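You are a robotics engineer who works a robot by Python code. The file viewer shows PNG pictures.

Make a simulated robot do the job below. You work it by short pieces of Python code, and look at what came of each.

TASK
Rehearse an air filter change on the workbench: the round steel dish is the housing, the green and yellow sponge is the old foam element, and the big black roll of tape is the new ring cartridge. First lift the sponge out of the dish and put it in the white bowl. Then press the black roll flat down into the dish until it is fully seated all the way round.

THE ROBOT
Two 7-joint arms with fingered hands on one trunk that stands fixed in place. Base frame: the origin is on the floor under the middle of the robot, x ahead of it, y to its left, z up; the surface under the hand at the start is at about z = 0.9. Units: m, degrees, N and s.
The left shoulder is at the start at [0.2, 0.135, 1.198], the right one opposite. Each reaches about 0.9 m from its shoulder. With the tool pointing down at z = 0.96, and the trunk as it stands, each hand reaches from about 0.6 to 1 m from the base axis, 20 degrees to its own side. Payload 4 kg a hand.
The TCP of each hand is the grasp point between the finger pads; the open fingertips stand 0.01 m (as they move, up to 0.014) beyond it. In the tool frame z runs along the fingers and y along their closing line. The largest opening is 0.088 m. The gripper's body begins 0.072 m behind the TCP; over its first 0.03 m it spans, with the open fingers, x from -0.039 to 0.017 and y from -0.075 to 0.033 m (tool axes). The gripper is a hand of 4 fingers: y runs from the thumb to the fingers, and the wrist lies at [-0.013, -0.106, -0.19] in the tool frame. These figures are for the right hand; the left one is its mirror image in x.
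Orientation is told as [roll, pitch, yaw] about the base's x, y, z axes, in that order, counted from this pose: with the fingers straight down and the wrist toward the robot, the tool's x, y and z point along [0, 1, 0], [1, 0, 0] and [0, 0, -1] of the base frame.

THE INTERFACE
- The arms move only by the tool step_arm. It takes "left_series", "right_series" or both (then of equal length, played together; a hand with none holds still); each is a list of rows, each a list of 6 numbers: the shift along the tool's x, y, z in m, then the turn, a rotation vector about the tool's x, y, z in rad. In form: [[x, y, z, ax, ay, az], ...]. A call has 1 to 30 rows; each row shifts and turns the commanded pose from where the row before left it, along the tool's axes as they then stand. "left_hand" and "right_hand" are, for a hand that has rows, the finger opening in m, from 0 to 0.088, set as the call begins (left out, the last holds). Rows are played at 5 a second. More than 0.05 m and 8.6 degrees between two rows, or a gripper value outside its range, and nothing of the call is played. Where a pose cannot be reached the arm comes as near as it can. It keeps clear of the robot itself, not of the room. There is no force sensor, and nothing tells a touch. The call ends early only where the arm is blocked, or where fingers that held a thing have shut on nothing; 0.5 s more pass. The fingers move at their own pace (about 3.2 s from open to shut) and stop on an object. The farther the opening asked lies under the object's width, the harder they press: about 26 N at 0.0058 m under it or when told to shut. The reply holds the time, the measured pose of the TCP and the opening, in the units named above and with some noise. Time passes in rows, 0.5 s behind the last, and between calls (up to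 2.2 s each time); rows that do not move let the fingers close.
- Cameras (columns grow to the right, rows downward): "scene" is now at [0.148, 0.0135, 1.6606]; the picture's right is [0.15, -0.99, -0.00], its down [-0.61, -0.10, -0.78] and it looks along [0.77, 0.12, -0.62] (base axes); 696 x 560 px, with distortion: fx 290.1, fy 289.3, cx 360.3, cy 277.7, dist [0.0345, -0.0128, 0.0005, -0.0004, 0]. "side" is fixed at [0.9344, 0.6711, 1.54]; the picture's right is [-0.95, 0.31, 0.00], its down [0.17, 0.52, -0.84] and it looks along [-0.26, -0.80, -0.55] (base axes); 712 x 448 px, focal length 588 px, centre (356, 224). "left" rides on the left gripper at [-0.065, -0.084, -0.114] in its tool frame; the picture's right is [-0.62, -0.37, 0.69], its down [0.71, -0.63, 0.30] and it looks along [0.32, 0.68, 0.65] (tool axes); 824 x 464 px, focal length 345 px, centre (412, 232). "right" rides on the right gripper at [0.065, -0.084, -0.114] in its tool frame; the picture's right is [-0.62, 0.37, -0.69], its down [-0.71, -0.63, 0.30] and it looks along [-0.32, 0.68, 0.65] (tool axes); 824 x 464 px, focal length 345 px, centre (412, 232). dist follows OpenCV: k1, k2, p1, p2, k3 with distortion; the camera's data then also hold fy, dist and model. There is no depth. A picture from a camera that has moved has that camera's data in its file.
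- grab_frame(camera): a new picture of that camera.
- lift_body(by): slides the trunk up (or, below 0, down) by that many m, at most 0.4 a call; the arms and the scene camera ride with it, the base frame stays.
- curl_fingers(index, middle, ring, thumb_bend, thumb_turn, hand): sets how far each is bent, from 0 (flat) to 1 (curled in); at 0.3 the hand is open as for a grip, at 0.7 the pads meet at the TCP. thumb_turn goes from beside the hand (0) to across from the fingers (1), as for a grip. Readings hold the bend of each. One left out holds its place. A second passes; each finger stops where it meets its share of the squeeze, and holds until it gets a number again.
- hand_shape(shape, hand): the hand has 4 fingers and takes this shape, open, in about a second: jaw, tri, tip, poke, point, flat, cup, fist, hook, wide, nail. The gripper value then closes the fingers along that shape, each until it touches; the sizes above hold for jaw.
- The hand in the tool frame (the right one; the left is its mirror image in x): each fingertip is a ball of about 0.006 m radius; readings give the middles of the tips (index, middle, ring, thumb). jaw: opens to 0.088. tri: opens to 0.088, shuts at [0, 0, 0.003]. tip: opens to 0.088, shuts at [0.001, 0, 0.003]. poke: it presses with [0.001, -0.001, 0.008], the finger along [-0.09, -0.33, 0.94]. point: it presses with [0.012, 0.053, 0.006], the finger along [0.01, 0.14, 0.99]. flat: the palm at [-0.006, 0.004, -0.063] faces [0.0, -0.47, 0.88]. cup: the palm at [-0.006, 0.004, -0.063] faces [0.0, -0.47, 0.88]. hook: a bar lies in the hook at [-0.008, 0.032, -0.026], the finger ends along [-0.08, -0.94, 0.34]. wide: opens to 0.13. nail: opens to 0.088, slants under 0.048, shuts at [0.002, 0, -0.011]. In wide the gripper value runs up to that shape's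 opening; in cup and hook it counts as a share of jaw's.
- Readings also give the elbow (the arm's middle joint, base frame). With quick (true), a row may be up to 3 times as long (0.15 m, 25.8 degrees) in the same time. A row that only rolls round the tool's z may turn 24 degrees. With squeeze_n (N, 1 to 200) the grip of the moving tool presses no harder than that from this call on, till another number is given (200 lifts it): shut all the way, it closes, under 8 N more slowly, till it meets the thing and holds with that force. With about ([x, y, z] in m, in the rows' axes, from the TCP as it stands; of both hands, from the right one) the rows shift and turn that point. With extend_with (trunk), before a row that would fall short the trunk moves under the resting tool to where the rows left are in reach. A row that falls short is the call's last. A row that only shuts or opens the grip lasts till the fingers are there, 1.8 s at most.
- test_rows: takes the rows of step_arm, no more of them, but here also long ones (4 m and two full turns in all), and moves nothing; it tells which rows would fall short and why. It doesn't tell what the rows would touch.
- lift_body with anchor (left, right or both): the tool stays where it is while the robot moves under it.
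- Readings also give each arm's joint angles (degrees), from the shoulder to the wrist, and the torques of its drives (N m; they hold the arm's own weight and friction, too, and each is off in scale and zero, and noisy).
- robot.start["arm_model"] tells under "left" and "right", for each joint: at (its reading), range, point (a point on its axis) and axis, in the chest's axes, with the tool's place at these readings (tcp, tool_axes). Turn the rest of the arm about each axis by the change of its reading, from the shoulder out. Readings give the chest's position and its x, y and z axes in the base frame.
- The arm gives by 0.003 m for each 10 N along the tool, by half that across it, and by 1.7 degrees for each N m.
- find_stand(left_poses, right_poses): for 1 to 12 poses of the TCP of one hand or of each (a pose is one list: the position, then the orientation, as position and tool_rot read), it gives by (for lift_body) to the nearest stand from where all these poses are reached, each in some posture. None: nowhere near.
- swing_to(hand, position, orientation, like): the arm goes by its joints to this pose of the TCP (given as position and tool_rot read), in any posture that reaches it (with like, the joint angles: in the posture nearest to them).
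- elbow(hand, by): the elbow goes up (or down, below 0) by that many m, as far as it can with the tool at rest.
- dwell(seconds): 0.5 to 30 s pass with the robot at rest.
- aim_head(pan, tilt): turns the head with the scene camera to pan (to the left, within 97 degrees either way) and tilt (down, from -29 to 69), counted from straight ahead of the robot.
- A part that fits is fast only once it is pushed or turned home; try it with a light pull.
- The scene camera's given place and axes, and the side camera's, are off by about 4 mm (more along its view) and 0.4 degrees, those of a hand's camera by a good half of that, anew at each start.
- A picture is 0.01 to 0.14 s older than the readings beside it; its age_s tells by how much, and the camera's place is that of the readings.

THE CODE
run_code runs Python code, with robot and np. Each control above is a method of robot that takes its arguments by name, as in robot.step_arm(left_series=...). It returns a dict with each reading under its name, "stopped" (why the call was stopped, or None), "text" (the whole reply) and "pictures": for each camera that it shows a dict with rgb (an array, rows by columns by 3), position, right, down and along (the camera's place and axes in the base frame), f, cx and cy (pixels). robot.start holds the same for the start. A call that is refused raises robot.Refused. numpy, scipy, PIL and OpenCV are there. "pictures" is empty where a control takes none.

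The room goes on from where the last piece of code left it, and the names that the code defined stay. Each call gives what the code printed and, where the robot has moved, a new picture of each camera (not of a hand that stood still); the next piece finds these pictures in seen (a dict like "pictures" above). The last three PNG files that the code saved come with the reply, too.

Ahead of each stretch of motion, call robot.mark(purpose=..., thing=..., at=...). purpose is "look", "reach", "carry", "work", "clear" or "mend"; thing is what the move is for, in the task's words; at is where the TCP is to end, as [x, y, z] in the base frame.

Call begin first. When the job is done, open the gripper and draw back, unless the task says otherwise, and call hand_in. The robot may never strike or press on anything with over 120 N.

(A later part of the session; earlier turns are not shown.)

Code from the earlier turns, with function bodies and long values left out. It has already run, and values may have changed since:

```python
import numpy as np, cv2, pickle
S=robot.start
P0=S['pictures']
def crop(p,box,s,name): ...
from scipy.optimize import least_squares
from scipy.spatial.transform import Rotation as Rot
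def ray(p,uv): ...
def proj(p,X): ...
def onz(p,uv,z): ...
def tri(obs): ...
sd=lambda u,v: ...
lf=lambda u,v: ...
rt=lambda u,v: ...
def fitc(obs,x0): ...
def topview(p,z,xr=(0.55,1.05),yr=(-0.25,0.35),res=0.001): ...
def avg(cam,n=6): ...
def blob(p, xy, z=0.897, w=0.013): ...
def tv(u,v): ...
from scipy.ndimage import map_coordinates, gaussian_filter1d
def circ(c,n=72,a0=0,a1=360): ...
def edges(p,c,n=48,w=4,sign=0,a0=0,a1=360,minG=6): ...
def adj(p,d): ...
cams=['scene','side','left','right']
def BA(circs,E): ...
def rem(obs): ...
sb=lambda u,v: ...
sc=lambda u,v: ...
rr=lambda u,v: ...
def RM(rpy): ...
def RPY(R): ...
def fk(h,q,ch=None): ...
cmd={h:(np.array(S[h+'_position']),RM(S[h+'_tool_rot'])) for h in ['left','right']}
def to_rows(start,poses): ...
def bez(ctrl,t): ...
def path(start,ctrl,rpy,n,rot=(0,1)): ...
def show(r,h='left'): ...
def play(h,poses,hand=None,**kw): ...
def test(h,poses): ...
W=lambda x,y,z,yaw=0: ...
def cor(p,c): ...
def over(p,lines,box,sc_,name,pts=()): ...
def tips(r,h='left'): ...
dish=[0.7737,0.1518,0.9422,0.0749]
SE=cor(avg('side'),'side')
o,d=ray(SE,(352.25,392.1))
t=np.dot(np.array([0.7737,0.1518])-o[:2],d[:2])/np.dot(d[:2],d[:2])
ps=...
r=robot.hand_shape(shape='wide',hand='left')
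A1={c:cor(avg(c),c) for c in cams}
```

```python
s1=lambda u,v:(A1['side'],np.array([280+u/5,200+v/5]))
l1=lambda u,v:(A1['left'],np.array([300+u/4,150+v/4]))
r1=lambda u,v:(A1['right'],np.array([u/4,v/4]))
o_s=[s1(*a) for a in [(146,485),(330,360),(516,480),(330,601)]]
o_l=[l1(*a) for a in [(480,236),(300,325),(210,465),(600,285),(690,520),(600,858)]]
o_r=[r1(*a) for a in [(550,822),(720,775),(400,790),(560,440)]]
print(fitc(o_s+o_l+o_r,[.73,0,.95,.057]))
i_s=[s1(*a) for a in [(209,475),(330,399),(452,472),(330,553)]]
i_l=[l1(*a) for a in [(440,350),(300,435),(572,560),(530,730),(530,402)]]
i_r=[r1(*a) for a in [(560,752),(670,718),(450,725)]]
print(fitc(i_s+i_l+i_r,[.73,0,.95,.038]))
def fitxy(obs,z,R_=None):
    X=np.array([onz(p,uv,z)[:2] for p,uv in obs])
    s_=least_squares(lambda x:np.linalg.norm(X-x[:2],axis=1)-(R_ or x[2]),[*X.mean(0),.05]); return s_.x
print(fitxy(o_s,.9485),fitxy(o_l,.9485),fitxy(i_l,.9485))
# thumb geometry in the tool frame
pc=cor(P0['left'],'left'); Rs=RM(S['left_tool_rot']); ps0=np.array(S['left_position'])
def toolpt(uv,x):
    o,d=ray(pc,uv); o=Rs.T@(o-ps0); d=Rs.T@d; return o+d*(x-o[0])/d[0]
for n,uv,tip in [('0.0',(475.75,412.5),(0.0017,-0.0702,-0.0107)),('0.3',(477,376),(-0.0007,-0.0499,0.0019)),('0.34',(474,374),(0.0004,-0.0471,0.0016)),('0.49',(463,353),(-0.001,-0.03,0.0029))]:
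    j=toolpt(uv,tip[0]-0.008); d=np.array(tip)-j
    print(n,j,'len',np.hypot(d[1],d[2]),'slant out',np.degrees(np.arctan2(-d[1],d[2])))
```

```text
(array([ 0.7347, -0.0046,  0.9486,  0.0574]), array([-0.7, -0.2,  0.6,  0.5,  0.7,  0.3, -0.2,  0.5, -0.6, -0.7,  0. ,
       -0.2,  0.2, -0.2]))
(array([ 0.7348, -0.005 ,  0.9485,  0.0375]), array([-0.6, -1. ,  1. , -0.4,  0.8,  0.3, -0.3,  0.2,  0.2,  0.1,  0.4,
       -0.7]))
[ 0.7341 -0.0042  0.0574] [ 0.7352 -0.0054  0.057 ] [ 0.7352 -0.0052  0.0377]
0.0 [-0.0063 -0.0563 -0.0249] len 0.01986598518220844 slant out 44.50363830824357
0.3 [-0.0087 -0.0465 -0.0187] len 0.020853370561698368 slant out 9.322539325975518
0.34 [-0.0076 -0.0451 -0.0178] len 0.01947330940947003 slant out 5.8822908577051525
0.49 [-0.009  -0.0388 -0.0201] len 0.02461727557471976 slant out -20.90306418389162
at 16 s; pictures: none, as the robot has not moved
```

```python
robot.mark(purpose='reach',thing='black roll of tape',at=[0.689,0.0015,0.9415])
ps=path(cmd['left'],[(0.6893,0.002,0.977),(0.6893,0.002,0.965)],[0,-4,-18],8)
r=play('left',ps,0.05,squeeze_n=30)
roll=[0.7352,-0.0052,0.9485,0.0572]
print(tips(r), np.linalg.norm(tips(r)[:,:2]-roll[:2],axis=1))
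pl=cor(r['pictures']['left'],'left')
over(pl,[circ(roll),circ(roll[:3]+[0.0375])],(300,110,640,464),3,'a.png',tips(r))
```

```text
t 18.0 stopped None
  position [0.6887, 0.0009, 0.9673]
  tool_rot [-0.1, -4.5, -18.3]
  opening 0.0493
  shape wide
  bend [0.48, 0.48, 0.47, 0.47, 0.99]
  fingertips [[-0.0051, 0.0284, 0.0035], [0.0084, 0.0305, 0.0034], [0.0227, 0.031, 0.0], [0.0001, -0.0305, 0.0035]]
  joint angles [9.3, 44.3, 26.3, 123.3, 18.2, -27.2, -34.2]
  joint torques [0.41, -16.11, 2.62, -2.72, -0.01, -0.37, 0.03]
  chest [0.2012, -0.0014, 1.1968]  cmd [0.6893 0.002  0.965 ] [  0.  -4. -18.]
[[ 0.7142 -0.0129  0.966 ]
 [ 0.7205 -0.0008  0.9663]
 [ 0.7252  0.0127  0.9697]
 [ 0.6601  0.0105  0.9614]] [0.0223 0.0154 0.0206 0.0767]
Traceback (most recent call last):
  File "code18", line 7, in <module>
    pl=cor(r['pictures']['left'],'left')
           ~~~~~~~~~~~~~^^^^^^^^
KeyError: 'left'
at 18 s; pictures: scene, left, side
```

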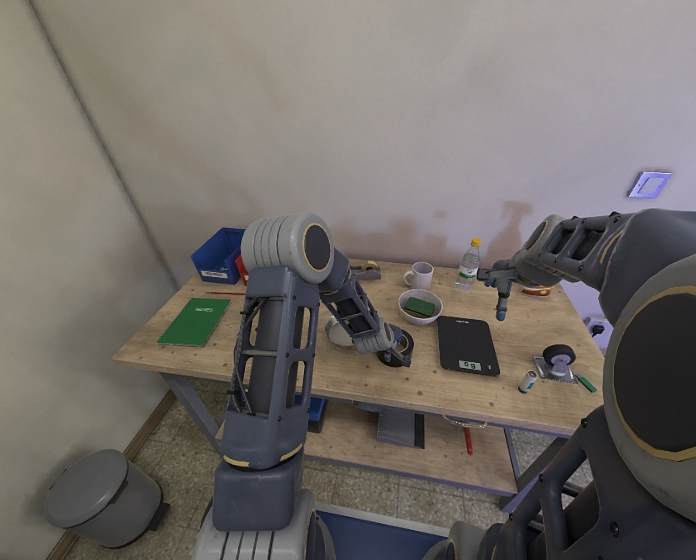

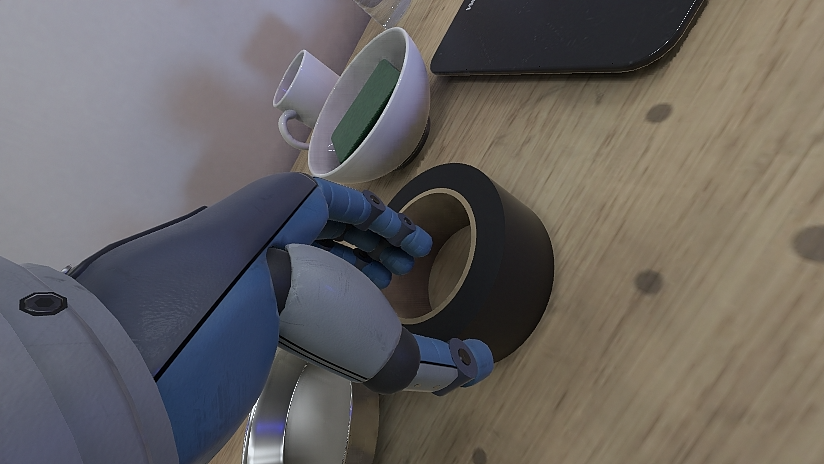

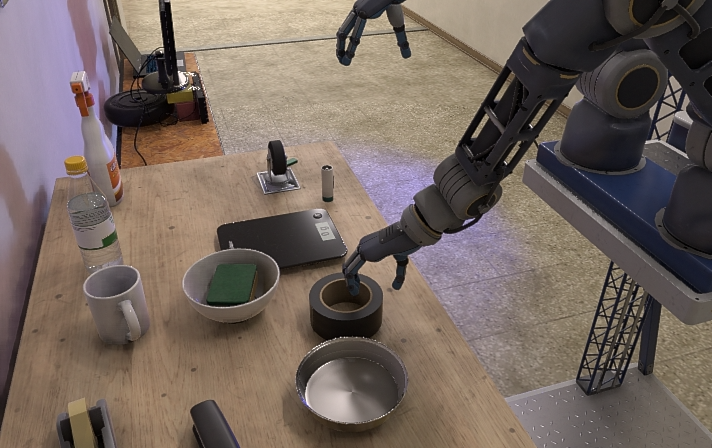

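```python
robot.mark(purpose='reach',thing='black roll of tape',at=[0.689,0.0015,0.941])
r=play('left',path(cmd['left'],[(0.6895,0.0023,0.9385)],None,4),0.04)
r=play('left',[cmd['left']]*2,0.0,squeeze_n=30)
print(tips(r), np.linalg.norm(tips(r)[:,:2]-roll[:2],axis=1))
rg=r
G={c:cor(avg(c,4),c) for c in ['left','side']}
over(G['left'],[circ(roll),circ(roll[:3]+[0.0375]),circ(roll[:2]+[0.9004,0.0572])],(300,100,640,420),3,'a.png',tips(r))
over(G['side'],[circ(roll),circ(roll[:3]+[0.0375])],(290,220,440,360),6,'b.png',tips(r))
```

```text
t 19.2 stopped None
  position [0.6887, 0.0019, 0.9409]
  tool_rot [-0.1, -4.5, -18.3]
  opening 0.0385
  shape wide
  bend [0.52, 0.51, 0.52, 0.53, 1.0]
  fingertips [[-0.0049, 0.0253, 0.0027], [0.0097, 0.0264, 0.004], [0.0228, 0.0277, 0.0001], [-0.0004, -0.0267, 0.0028]]
  joint angles [9.2, 48.6, 25.9, 122.5, 16.3, -30.4, -33.8]
  joint torques [-0.08, -15.96, 2.47, -2.78, -0.13, -0.48, 0.08]
  chest [0.2013, -0.0014, 1.1968]  cmd [0.6895 0.0023 0.9385] [  0.  -4. -18.]
t 21.2 stopped None
  position [0.6897, 0.0012, 0.9403]
  tool_rot [-0.1, -4.5, -18.2]
  opening 0.01
  shape wide
  bend [0.63, 0.66, 0.63, 0.64, 1.0]
  fingertips [[-0.0088, 0.0136, 0.0021], [0.0103, 0.012, 0.0029], [0.0226, 0.0145, -0.0001], [-0.0016, -0.0139, 0.0029]]
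  joint angles [9.3, 48.6, 26.0, 122.5, 16.2, -30.3, -33.8]
  joint torques [-0.39, -16.61, 2.53, -2.78, -0.08, -0.41, 0.05]
  chest [0.2013, -0.0013, 1.1968]  cmd [0.6895 0.0023 0.9385] [  0.  -4. -18.]
[[ 0.7    -0.0114  0.9393]
 [ 0.7045  0.0072  0.9383]
 [ 0.7105  0.0182  0.9415]
 [ 0.6763  0.0039  0.9363]] [0.0358 0.0331 0.034  0.0597]
at 21 s; pictures: scene, left, side, a.png, b.png
```

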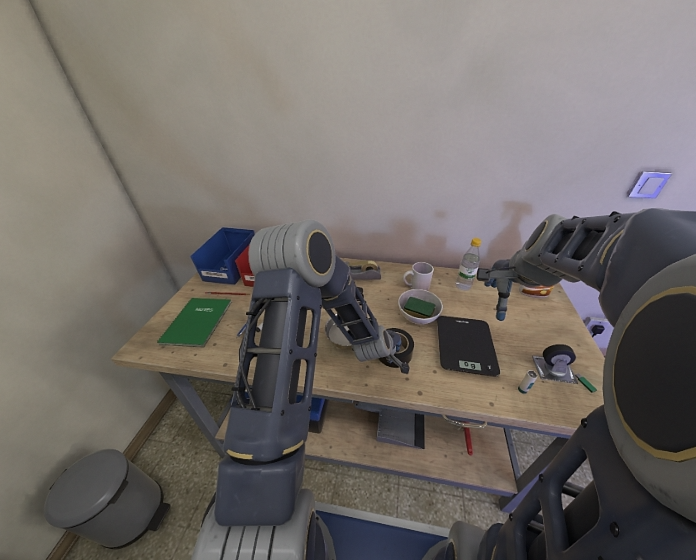

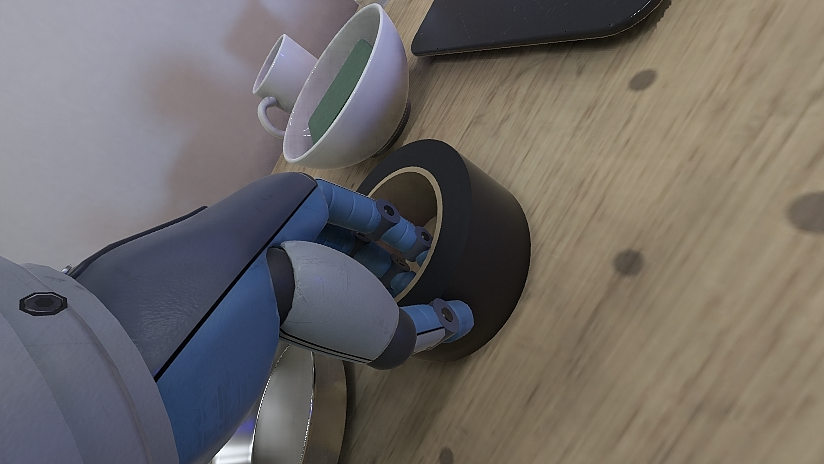

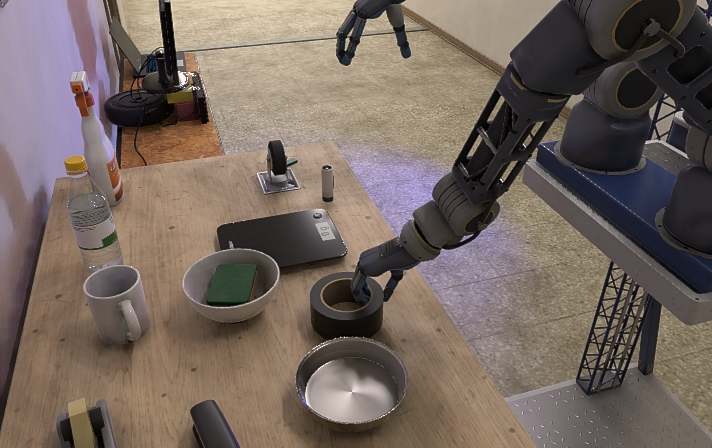

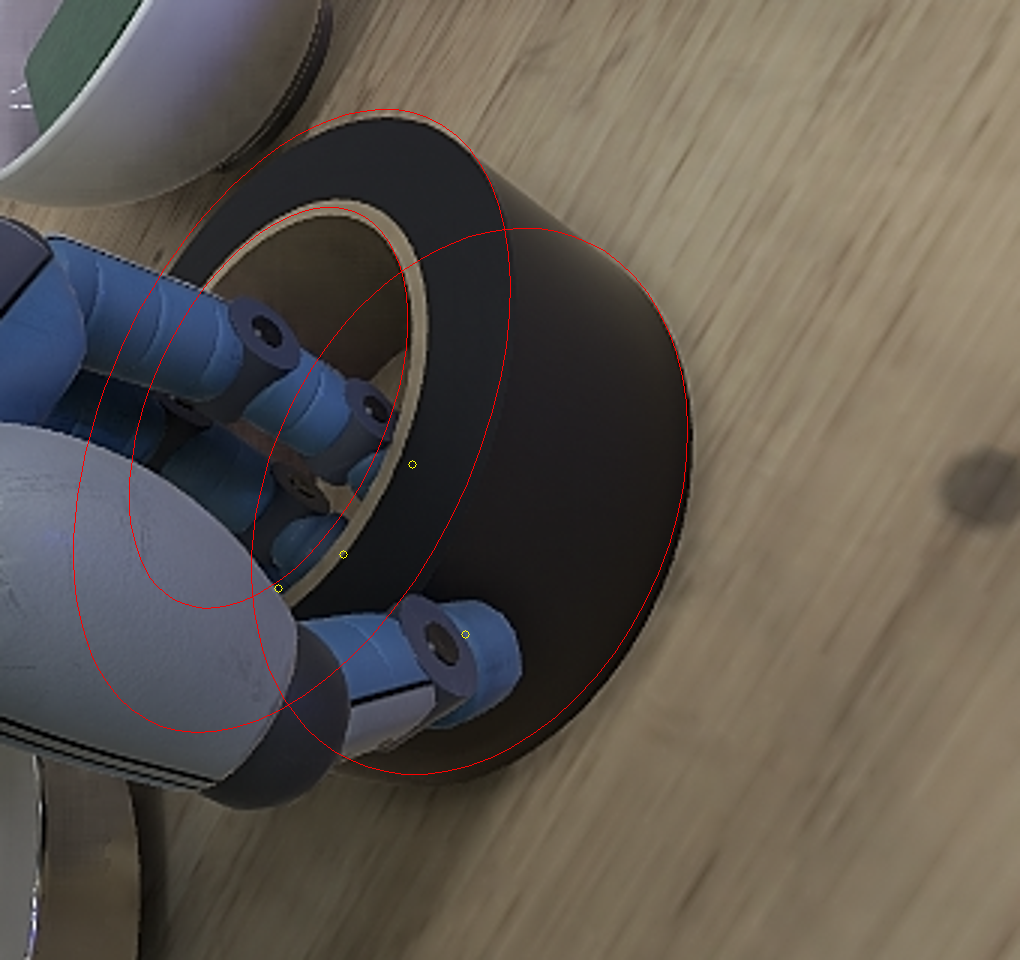

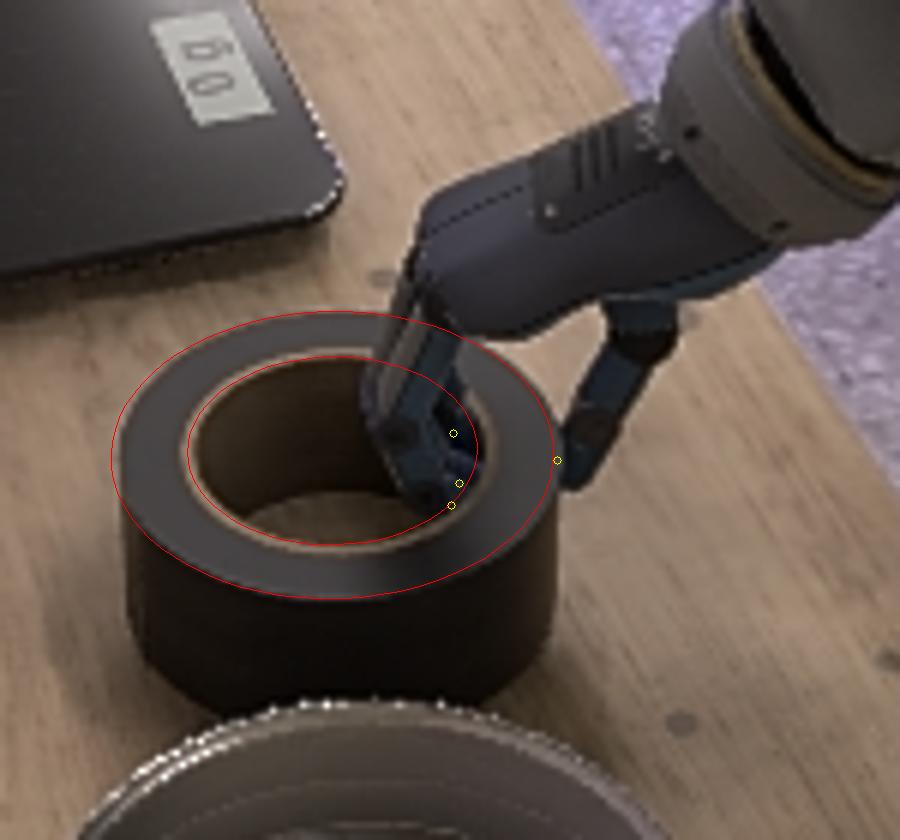

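```python
robot.mark(purpose='carry',thing='black roll of tape',at=[0.729,0.158,0.952])
r=play('left',path(cmd['left'],[(0.6895,0.0023,0.99),(0.692,0.012,1.008)],None,7))
G2={c:cor(avg(c,4),c) for c in ['left','side']}
def carried(r,X):
    return np.array(r['left_position'])+(X-np.array(rg['left_position']))@RM(rg['left_tool_rot'])@RM(r['left_tool_rot']).T
roll=[0.7336,-0.0048,0.9485,0.0572]
Ls=[carried(r,c_) for c_ in [circ(roll),circ(roll[:3]+[0.0375]),circ(roll[:2]+[0.9004,0.0572])]]
over(G2['left'],Ls,(300,100,640,420),3,'a.png',tips(r))
over(G2['side'],Ls,(290,190,440,350),6,'b.png',tips(r))
```

```text
t 23.0 stopped None
  position [0.6926, 0.0128, 1.0095]
  tool_rot [-0.3, -4.3, -18.2]
  opening 0.0102
  shape wide
  bend [0.63, 0.66, 0.64, 0.64, 1.0]
  fingertips [[-0.0043, 0.0127, 0.0025], [0.0103, 0.012, 0.0029], [0.0226, 0.0145, -0.0001], [-0.0022, -0.0123, 0.0026]]
  joint angles [10.3, 37.0, 25.7, 123.6, 19.0, -20.0, -33.4]
  joint torques [-0.15, -15.86, 2.12, -4.42, -0.05, -0.66, 0.04]
  chest [0.2013, -0.0014, 1.1968]  cmd [0.692 0.012 1.008] [  0.  -4. -18.]
at 23 s; pictures: scene, left, side, a.png, b.png
```

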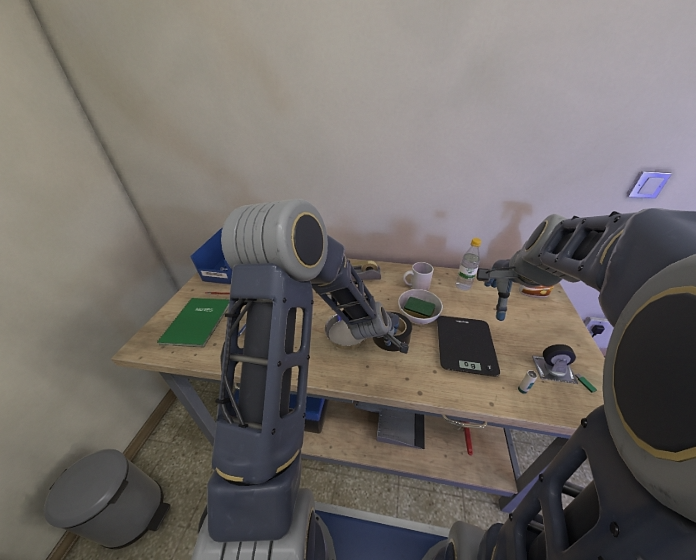

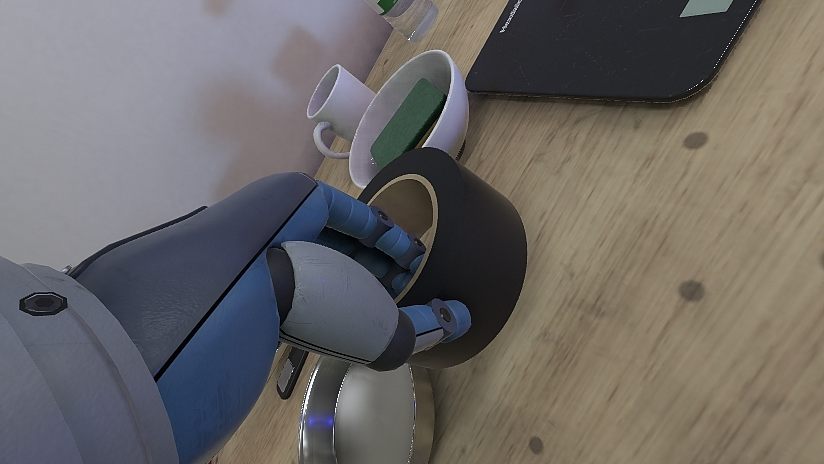

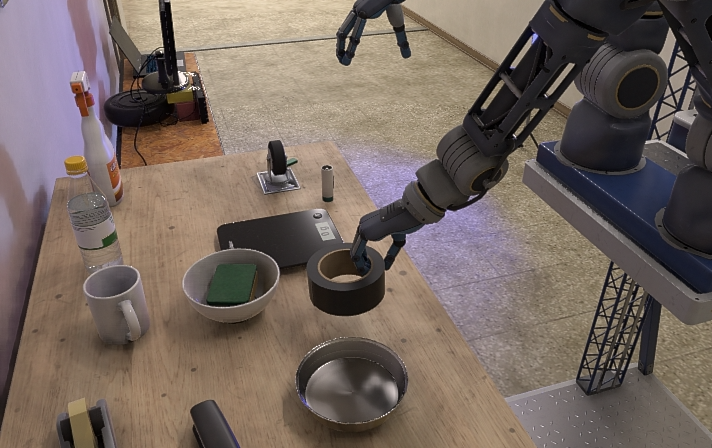

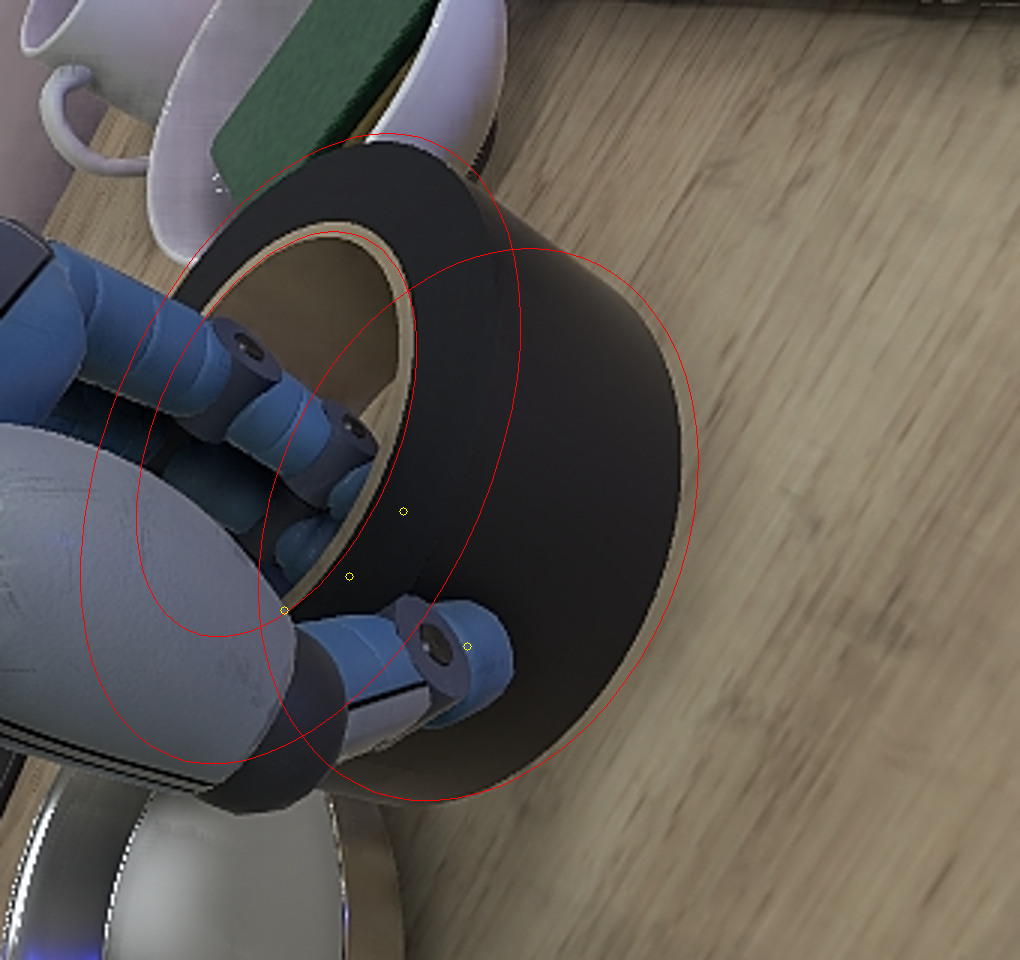

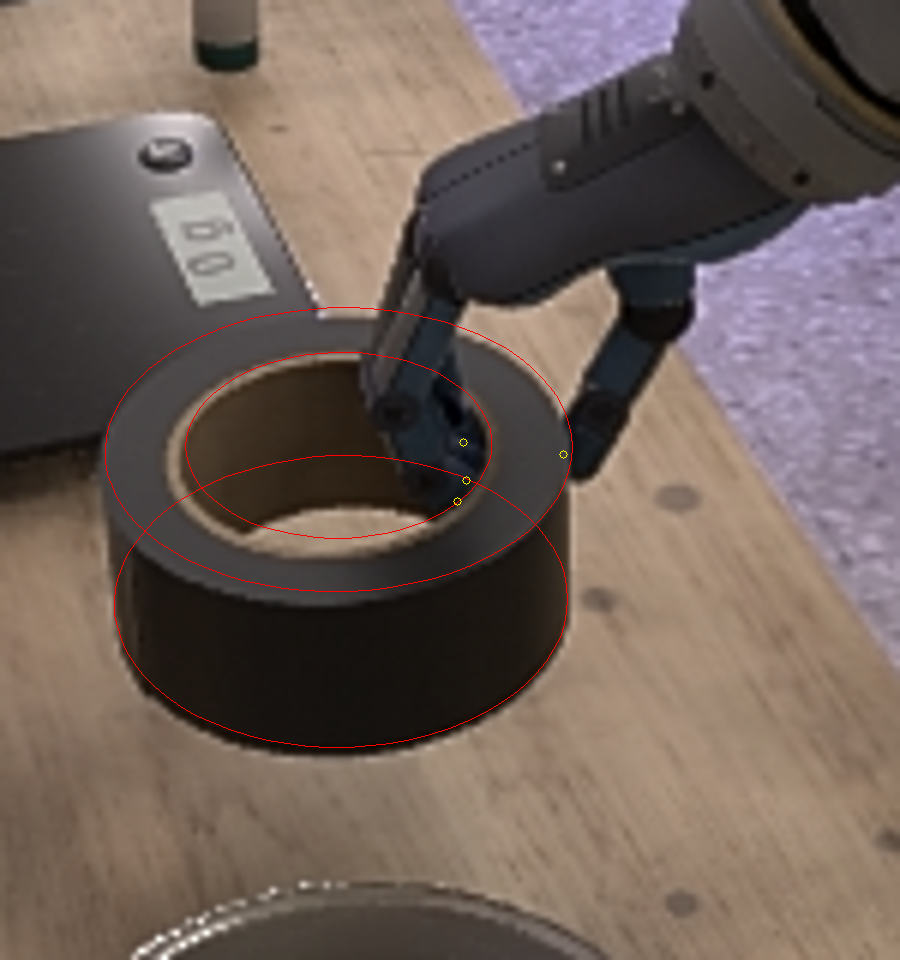

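```python
def rollpts(x,rad,dz,ang):
    R=Rot.from_rotvec([x[3],x[4],0]).as_matrix()
    a=np.radians(ang); return x[:3]+np.stack([rad*np.cos(a),rad*np.sin(a),np.full(len(a),dz)],1)@R.T
def feat(p,x,rad,dz,kind,w,ang):
    uv=proj(p,rollpts(x,rad,dz,ang)); t=proj(p,rollpts(x,rad,dz,ang+.5))-uv; t/=np.linalg.norm(t,axis=1)[:,None]
    nn=np.stack([t[:,1],-t[:,0]],1); cc=proj(p,rollpts(x,0,dz,ang[:1]))[0]; nn*=np.sign(((uv-cc)*nn).sum(1))[:,None]
    g=p['rgb'][:,:,0].astype(float); s_=np.arange(-w,w+.01,.1); out=[]
    for q,m in zip(uv,nn):
        if not(w+4<q[0]<g.shape[1]-w-4 and w+4<q[1]<g.shape[0]-w-4): continue
        pts=q+s_[:,None]*m; pr=map_coordinates(g,[pts[:,1]-.5,pts[:,0]-.5],order=1)
        if kind=='ridge':
            e=-gaussian_filter1d(pr,12 if w>5 else 7,order=2); i=e.argmax(); c=p['rgb'][int(pts[i][1]),int(pts[i][0])].astype(float)
            ok=c[0]>1.2*c[2] and c[0]>70
        else:
            e=gaussian_filter1d(pr,5,order=1)*10; i=e.argmax(); a=(pts[i]-2*m).astype(int); c=p['rgb'][a[1],a[0]].astype(float)
            ok=e[i]>12 and c.max()<85 and c[2]<c[0]+12
        if ok and 3<i<len(s_)-4: out.append((p,pts[i],rad,dz))
    return out
def fitroll(pics,x0,bottom=True,name=None):
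    x=np.array(x0,float)
    for it in range(3):
        F=[]
        for c,p in pics.items():
            w={'left':8,'side':3.5,'right':4}[c]-it*0.7
            F+=feat(p,x,0.0392,0,'ridge',w,np.arange(0,360,6.))
            az=np.degrees(np.arctan2(*(p['position']-x[:3])[[1,0]]))
            if bottom: F+=feat(p,x,0.0572,-0.048,'edge',w,az+np.arange(-48,49,6.))
            F+=feat(p,x,0.0572,0,'edge',w,az+180+np.arange(-90,91,6.))
        def res(x):
            R=Rot.from_rotvec([x[3],x[4],0]).as_matrix(); o_=[]
            for p,uv,rad,dz in F:
                o,d=ray(p,uv); o=R.T@(o-x[:3]); d=R.T@d; X=o+d*(dz-o[2])/d[2]; o_.append(np.hypot(X[0],X[1])-rad)
            return np.array(o_)
        s_=least_squares(res,x,loss='cauchy',f_scale=0.0006,x_scale=[.001]*3+[.02]*2); x=s_.x
    n=Rot.from_rotvec([x[3],x[4],0]).apply([0,0,1])
    print('roll top',x[:3],'tilt deg',np.degrees(x[3:]),'bottom',x[:3]-0.048*n,'n',len(F),'med mm',np.median(np.abs(s_.fun))*1000)
    return x
def rolllines(x):
    a=np.arange(0,360,5.); return [rollpts(x,.0572,0,a),rollpts(x,.0392,0,a),rollpts(x,.0572,-.048,a)]
xg=fitroll(G,[0.7336,-0.0048,0.9485,0,0])
x1=fitroll(G2,[*(carried(r,np.array([roll[:3]]))[0]+[0.001,0.003,-0.002]),0,0])
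def aim(r,x,top,yaw_add=0):
    # commanded pose that brings the held roll level with its top centre at 'top'
    D=Rot.from_euler('z',yaw_add,degrees=True).as_matrix()@Rot.from_rotvec([-x[3],-x[4],0]).as_matrix()
    pm=np.array(r['left_position']); pt=np.array(top)+D@(pm-x[:3])
    return pt+(cmd['left'][0]-pm),RPY(D@cmd['left'][1])
print(aim(r,x1,[0.7745,0.152,1.002]))
```

```text
roll top [ 0.7331 -0.0048  0.948 ] tilt deg [-0.1835 -0.0456] bottom [ 0.7332 -0.005   0.9   ] n 137 med mm 0.18043811731860426
roll top [0.739  0.0091 1.0172] tilt deg [0.8532 1.9549] bottom [0.7374 0.0098 0.9693] n 131 med mm 0.4923203863535161
(array([0.7278, 0.1548, 0.9911]), array([ -0.2085,  -6.1228, -17.9816]))
at 23 s; pictures: none, as the robot has not moved
```

```python
pt,rp=aim(r,x1,[0.7745,0.152,1.000],yaw_add=8)
robot.mark(purpose='carry',thing='black roll of tape',at=[float(pt[0]),float(pt[1]),0.952])
r=play('left',path(cmd['left'],[(pt[0]-0.006,pt[1]-0.02,1.018),(pt[0],pt[1],1.012),pt],rp,10))
G3={c:cor(avg(c,4),c) for c in ['left','side','right']}
x2=fitroll(G3,[0.7745,0.152,1.0,0,0])
over(G3['left'],rolllines(x2)+[circ(dish)],(300,100,660,464),3,'a.png')
over(G3['side'],rolllines(x2)+[circ(dish)],(275,280,435,440),6,'b.png')
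```

```text
t 25.3 stopped None
  position [0.7282, 0.1491, 0.991]
  tool_rot [-0.3, -6.4, -10.1]
  opening 0.0091
  shape wide
  bend [0.63, 0.66, 0.63, 0.64, 1.0]
  fingertips [[-0.0054, 0.0132, 0.0032], [0.0089, 0.0101, 0.0028], [0.0226, 0.0145, -0.0001], [-0.0015, -0.0141, 0.0037]]
  joint angles [31.1, 43.5, 29.9, 119.4, 7.1, -19.6, -33.5]
  joint torques [0.33, -16.89, 3.13, -3.79, -0.16, -0.84, 0.07]
  chest [0.2013, -0.0012, 1.1968]  cmd [0.7277 0.1484 0.9891] [-0.2085 -6.1228 -9.9816]
roll top [0.7736 0.1515 0.9976] tilt deg [-0.1091  0.308 ] bottom [0.7734 0.1514 0.9496] n 164 med mm 0.30884374238301926
at 25 s; pictures: scene, left, side, a.png, b.png
```

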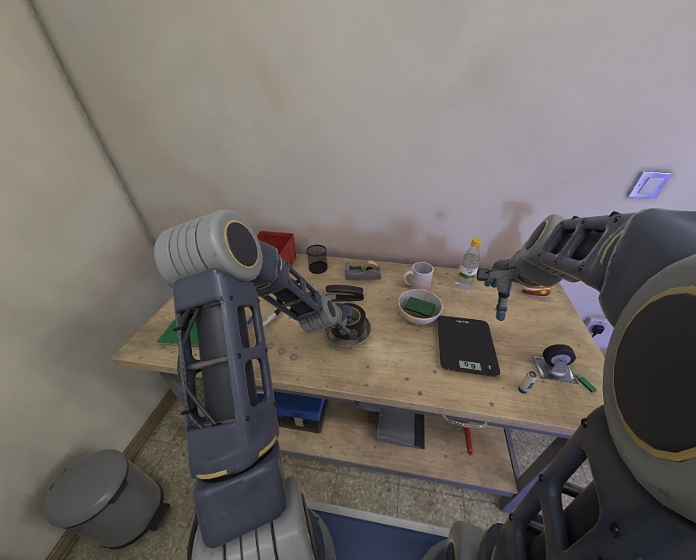

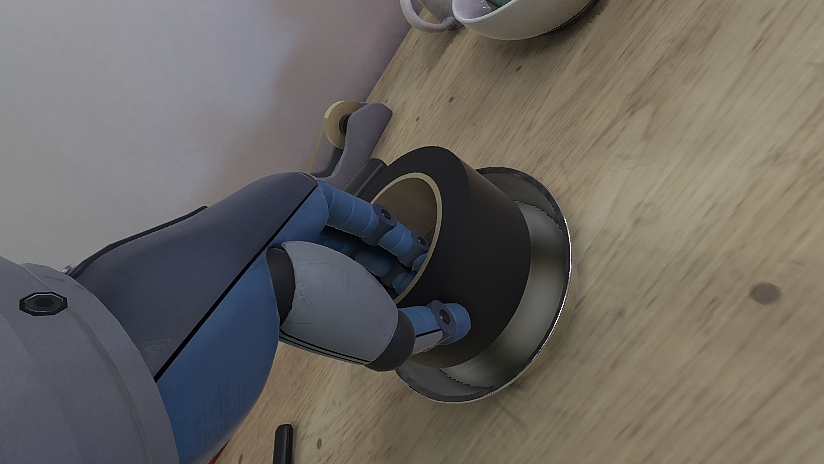

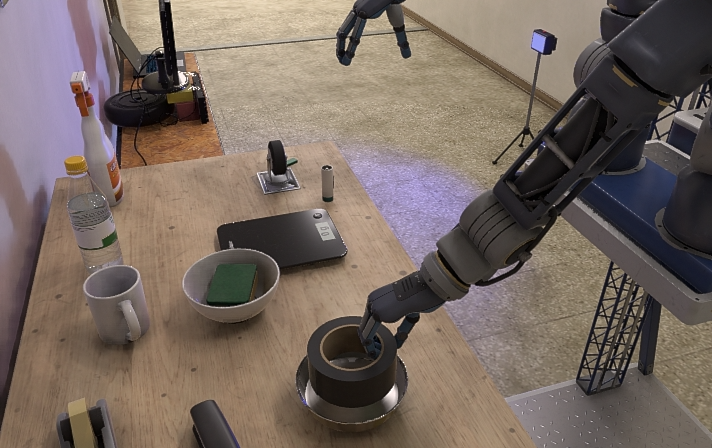

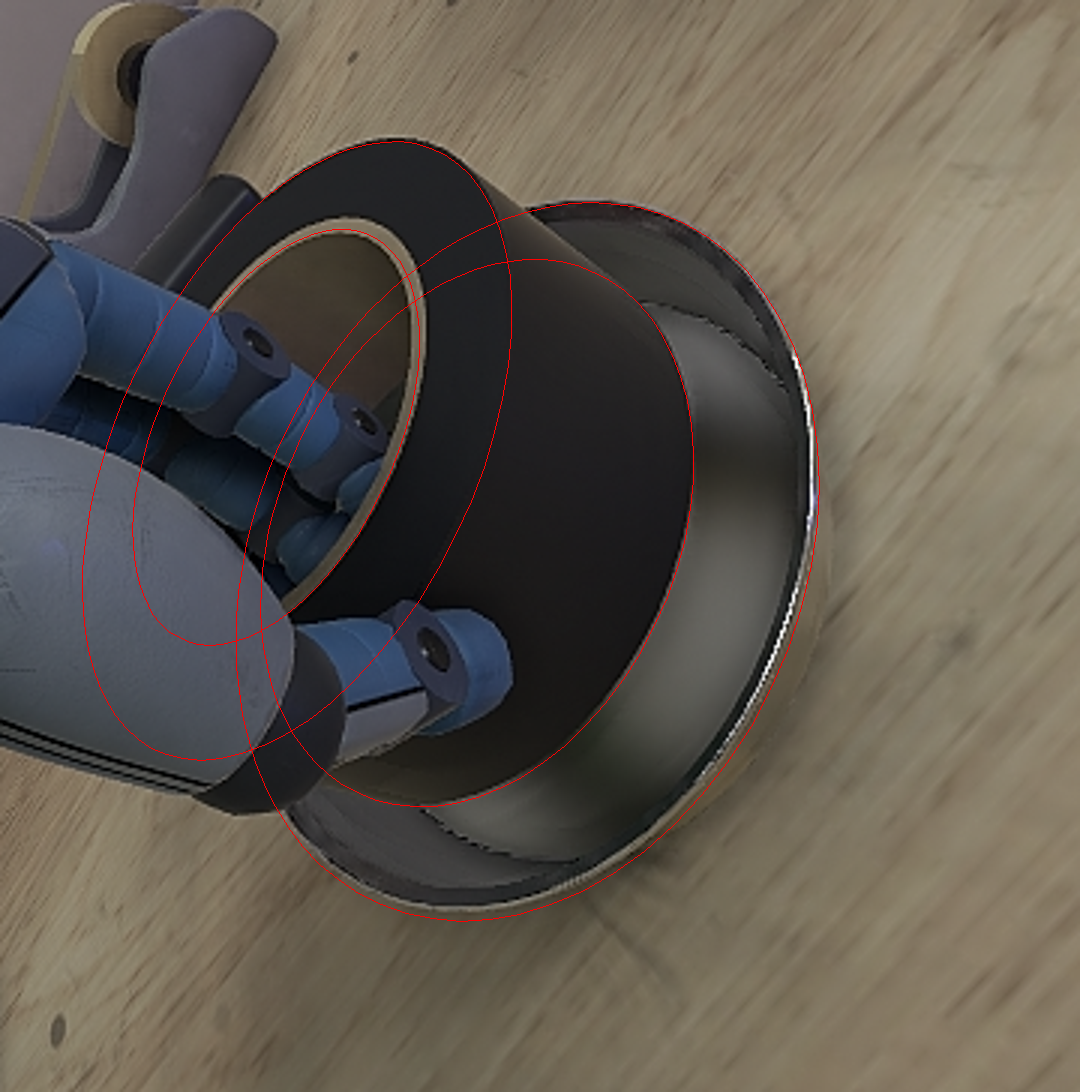

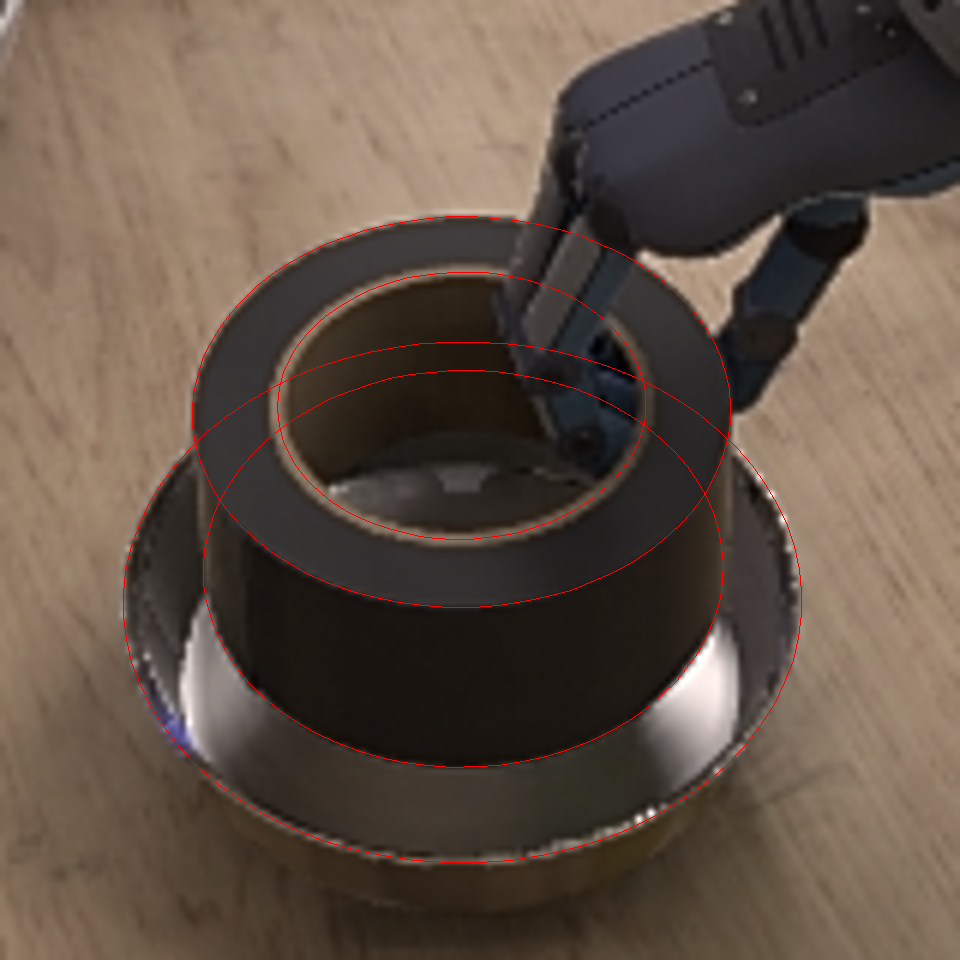

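```python
pt=cmd['left'][0]+[0.0003,0.0003,-0.0385]
robot.mark(purpose='carry',thing='black roll of tape',at=[float(v) for v in pt])
r=play('left',path(cmd['left'],[pt],None,8))
def look(x0):
    G_={c:cor(avg(c,4),c) for c in ['left','side','right']}
    x=fitroll(G_,x0,bottom=False)
    over(G_['left'],rolllines(x)+[circ(dish)],(300,100,660,464),3,'a.png',tips(r))
    over(G_['side'],rolllines(x)+[circ(dish)],(275,280,435,440),6,'b.png',tips(r))
    return G_,x
G4,x3=look([0.7737,0.1518,0.961,0,0])
print(tips(r))
```

```text
t 27.0 stopped None
  position [0.7276, 0.1484, 0.9549]
  tool_rot [-0.3, -6.4, -10.2]
  opening 0.0093
  shape wide
  bend [0.63, 0.66, 0.63, 0.64, 1.0]
  fingertips [[-0.0054, 0.0132, 0.0032], [0.0089, 0.0101, 0.0028], [0.0226, 0.0145, -0.0001], [-0.0015, -0.0141, 0.0037]]
  joint angles [30.3, 49.2, 28.9, 118.4, 5.2, -24.0, -34.0]
  joint torques [0.33, -15.01, 2.23, -3.01, -0.13, -0.53, 0.05]
  chest [0.2012, -0.0012, 1.1969]  cmd [0.728  0.1487 0.9506] [-0.2085 -6.1228 -9.9816]
roll top [0.7747 0.15   0.9621] tilt deg [-0.462  -1.1291] bottom [0.7756 0.1496 0.9141] n 130 med mm 0.5252129561580041
[[0.7399 0.1407 0.9532]
 [0.7394 0.1553 0.9532]
 [0.7458 0.1681 0.9565]
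 [0.7139 0.1493 0.9497]]
at 27 s; pictures: scene, left, side, a.png, b.png
```

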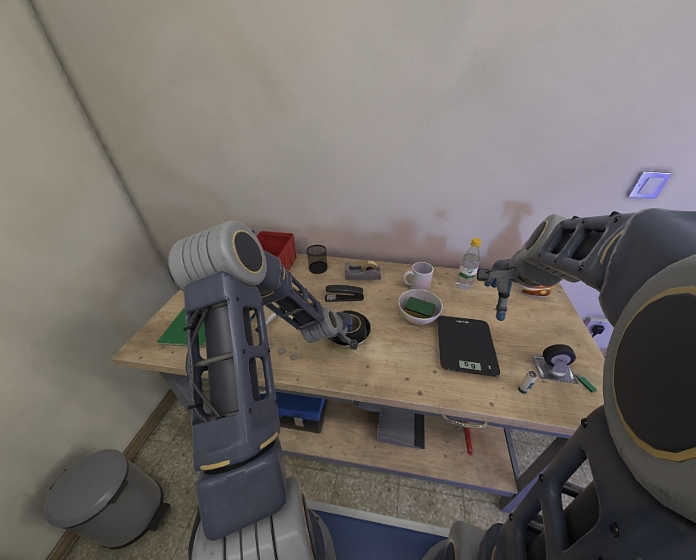

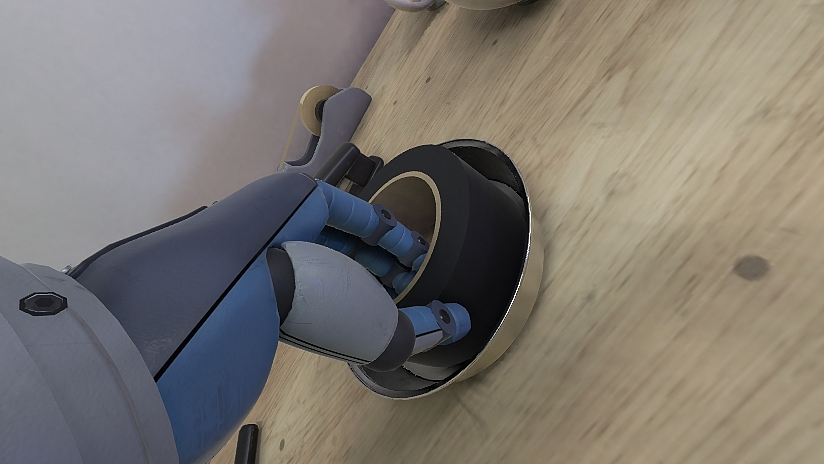

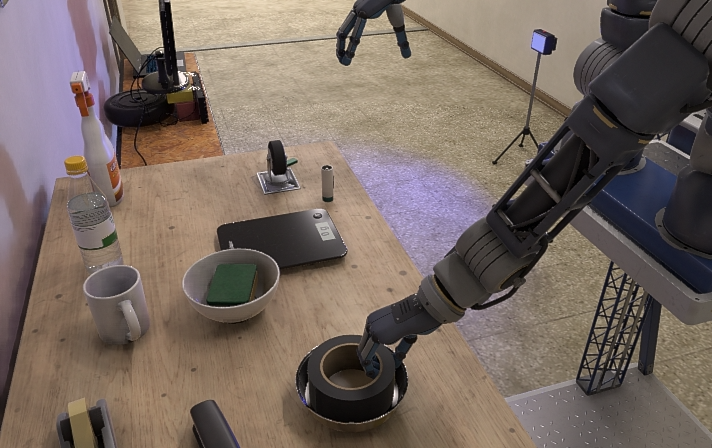

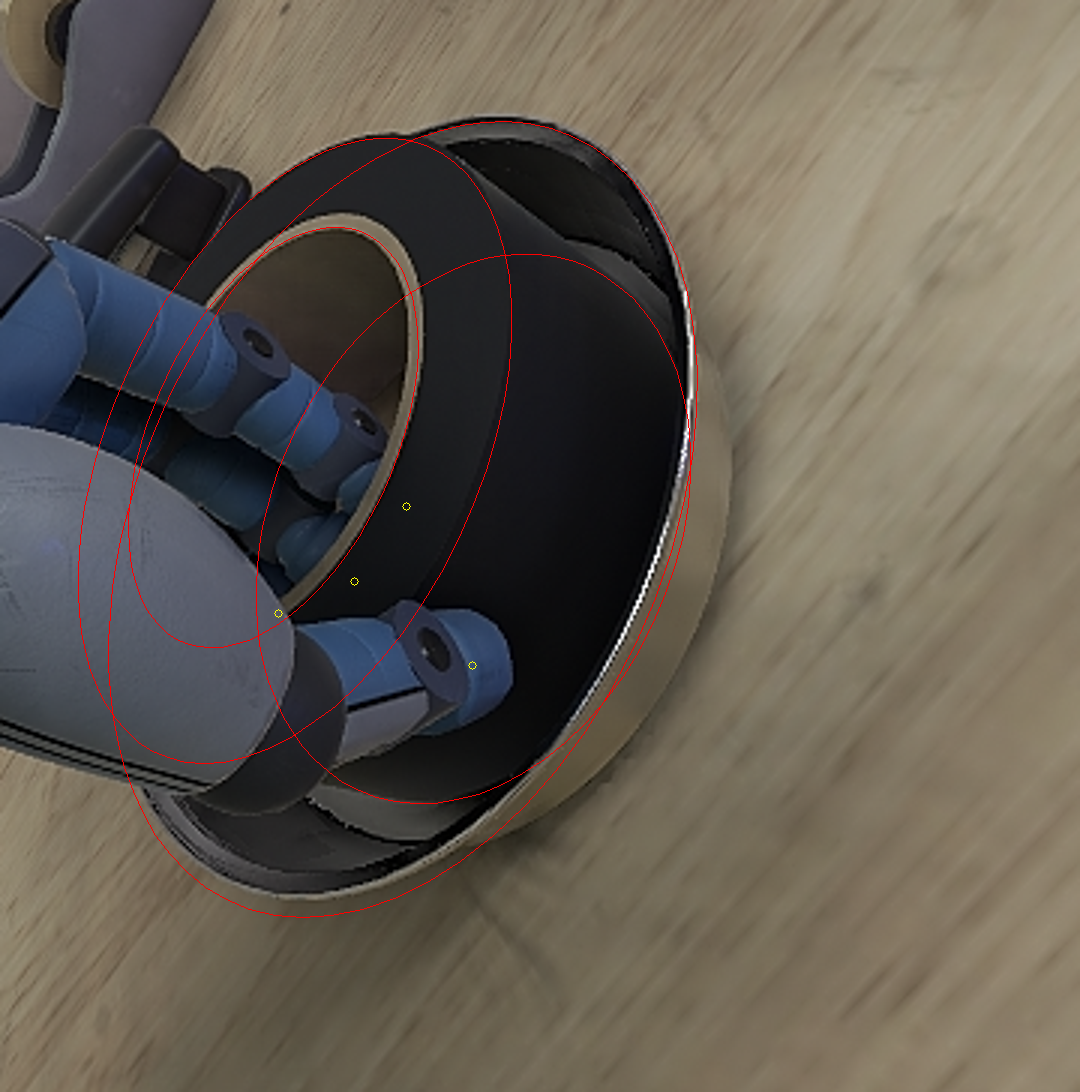

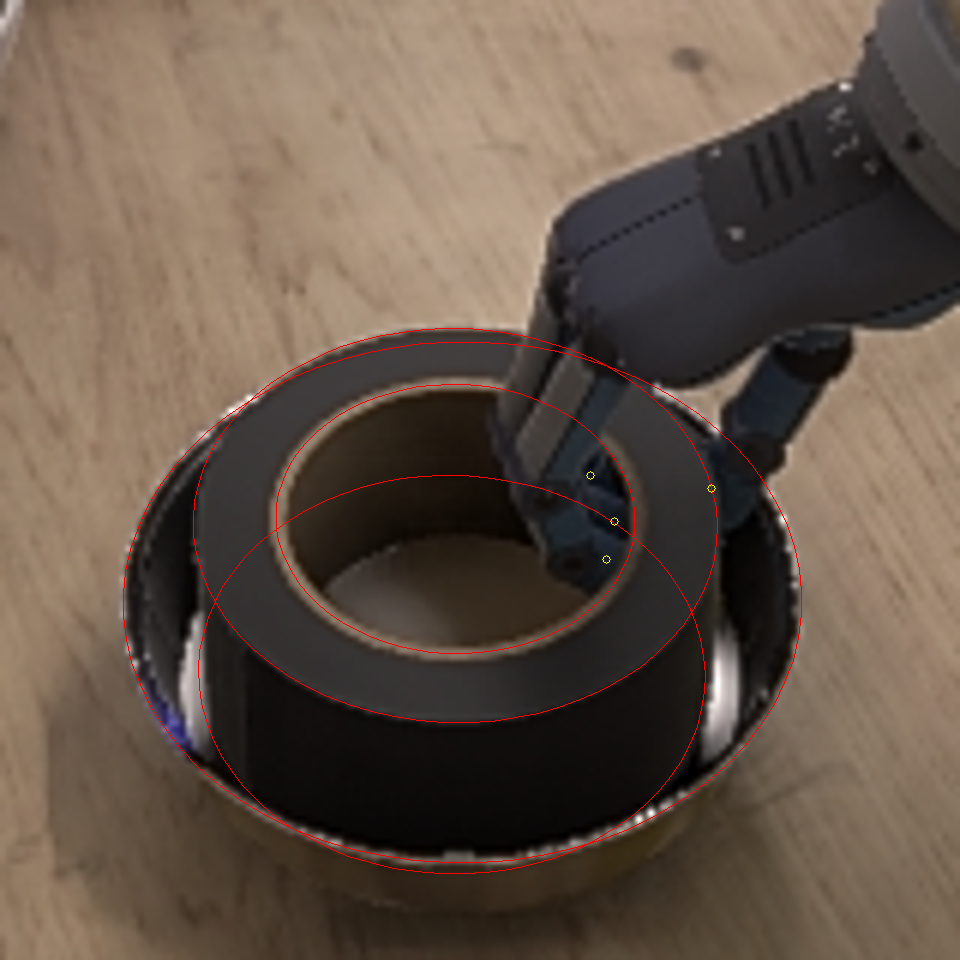

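```python
p_=cmd['left'][0]
robot.mark(purpose='clear',thing='black roll of tape',at=[0.728,0.149,0.977])
r=play('left',[cmd['left']]+path(cmd['left'],[p_+[0,0,0.025]],None,4),0.028)
robot.mark(purpose='reach',thing='black roll of tape',at=[0.774,0.149,0.971])
r=play('left',path(cmd['left'],[(0.74,0.149,0.984),(0.772,0.149,0.984),(0.7742,0.149,0.975)],[0,-0.7,-10],8),0.084)
G5,x4=look(x3); r_free=r
print(tips(r),np.linalg.norm(tips(r)[:,:2]-x4[:2],axis=1))
```

```text
t 29.1 stopped None
  position [0.7281, 0.1484, 0.9769]
  tool_rot [-0.2, -6.5, -10.1]
  opening 0.0291
  shape wide
  bend [0.58, 0.57, 0.58, 0.57, 1.0]
  fingertips [[-0.0049, 0.0198, 0.0028], [0.0092, 0.0201, 0.0027], [0.0226, 0.0196, -0.0004], [-0.0003, -0.0214, 0.0027]]
  joint angles [30.6, 45.6, 29.3, 119.2, 6.0, -21.5, -33.2]
  joint torques [0.0, -16.0, 2.93, -3.36, -0.04, -0.4, 0.08]
  chest [0.2012, -0.0012, 1.1968]  cmd [0.728  0.1487 0.9756] [-0.2085 -6.1228 -9.9816]
t 31.2 stopped None
  position [0.7759, 0.1479, 0.9767]
  tool_rot [-0.2, -0.8, -10.0]
  opening 0.0798
  shape wide
  bend [0.33, 0.32, 0.32, 0.33, 0.98]
  fingertips [[-0.0058, 0.047, 0.0018], [0.0088, 0.0479, 0.0032], [0.0229, 0.0476, 0.0003], [-0.0003, -0.0485, 0.002]]
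  joint angles [20.2, 46.9, 19.8, 105.4, 12.3, -6.7, -33.9]
  joint torques [0.55, -17.31, 2.27, -3.77, -0.08, -0.47, 0.1]
  chest [0.2013, -0.0012, 1.1968]  cmd [0.7742 0.149  0.975 ] [  0.   -0.7 -10. ]
roll top [0.7744 0.1499 0.962 ] tilt deg [-0.555  -1.0692] bottom [0.7753 0.1494 0.914 ] n 151 med mm 0.4768796650565718
[[0.8212 0.134  0.9756]
 [0.8246 0.1482 0.9741]
 [0.8268 0.1622 0.977 ]
 [0.7281 0.156  0.974 ]] [0.0494 0.0502 0.0537 0.0467]
at 31 s; pictures: scene, left, side, a.png, b.png
```

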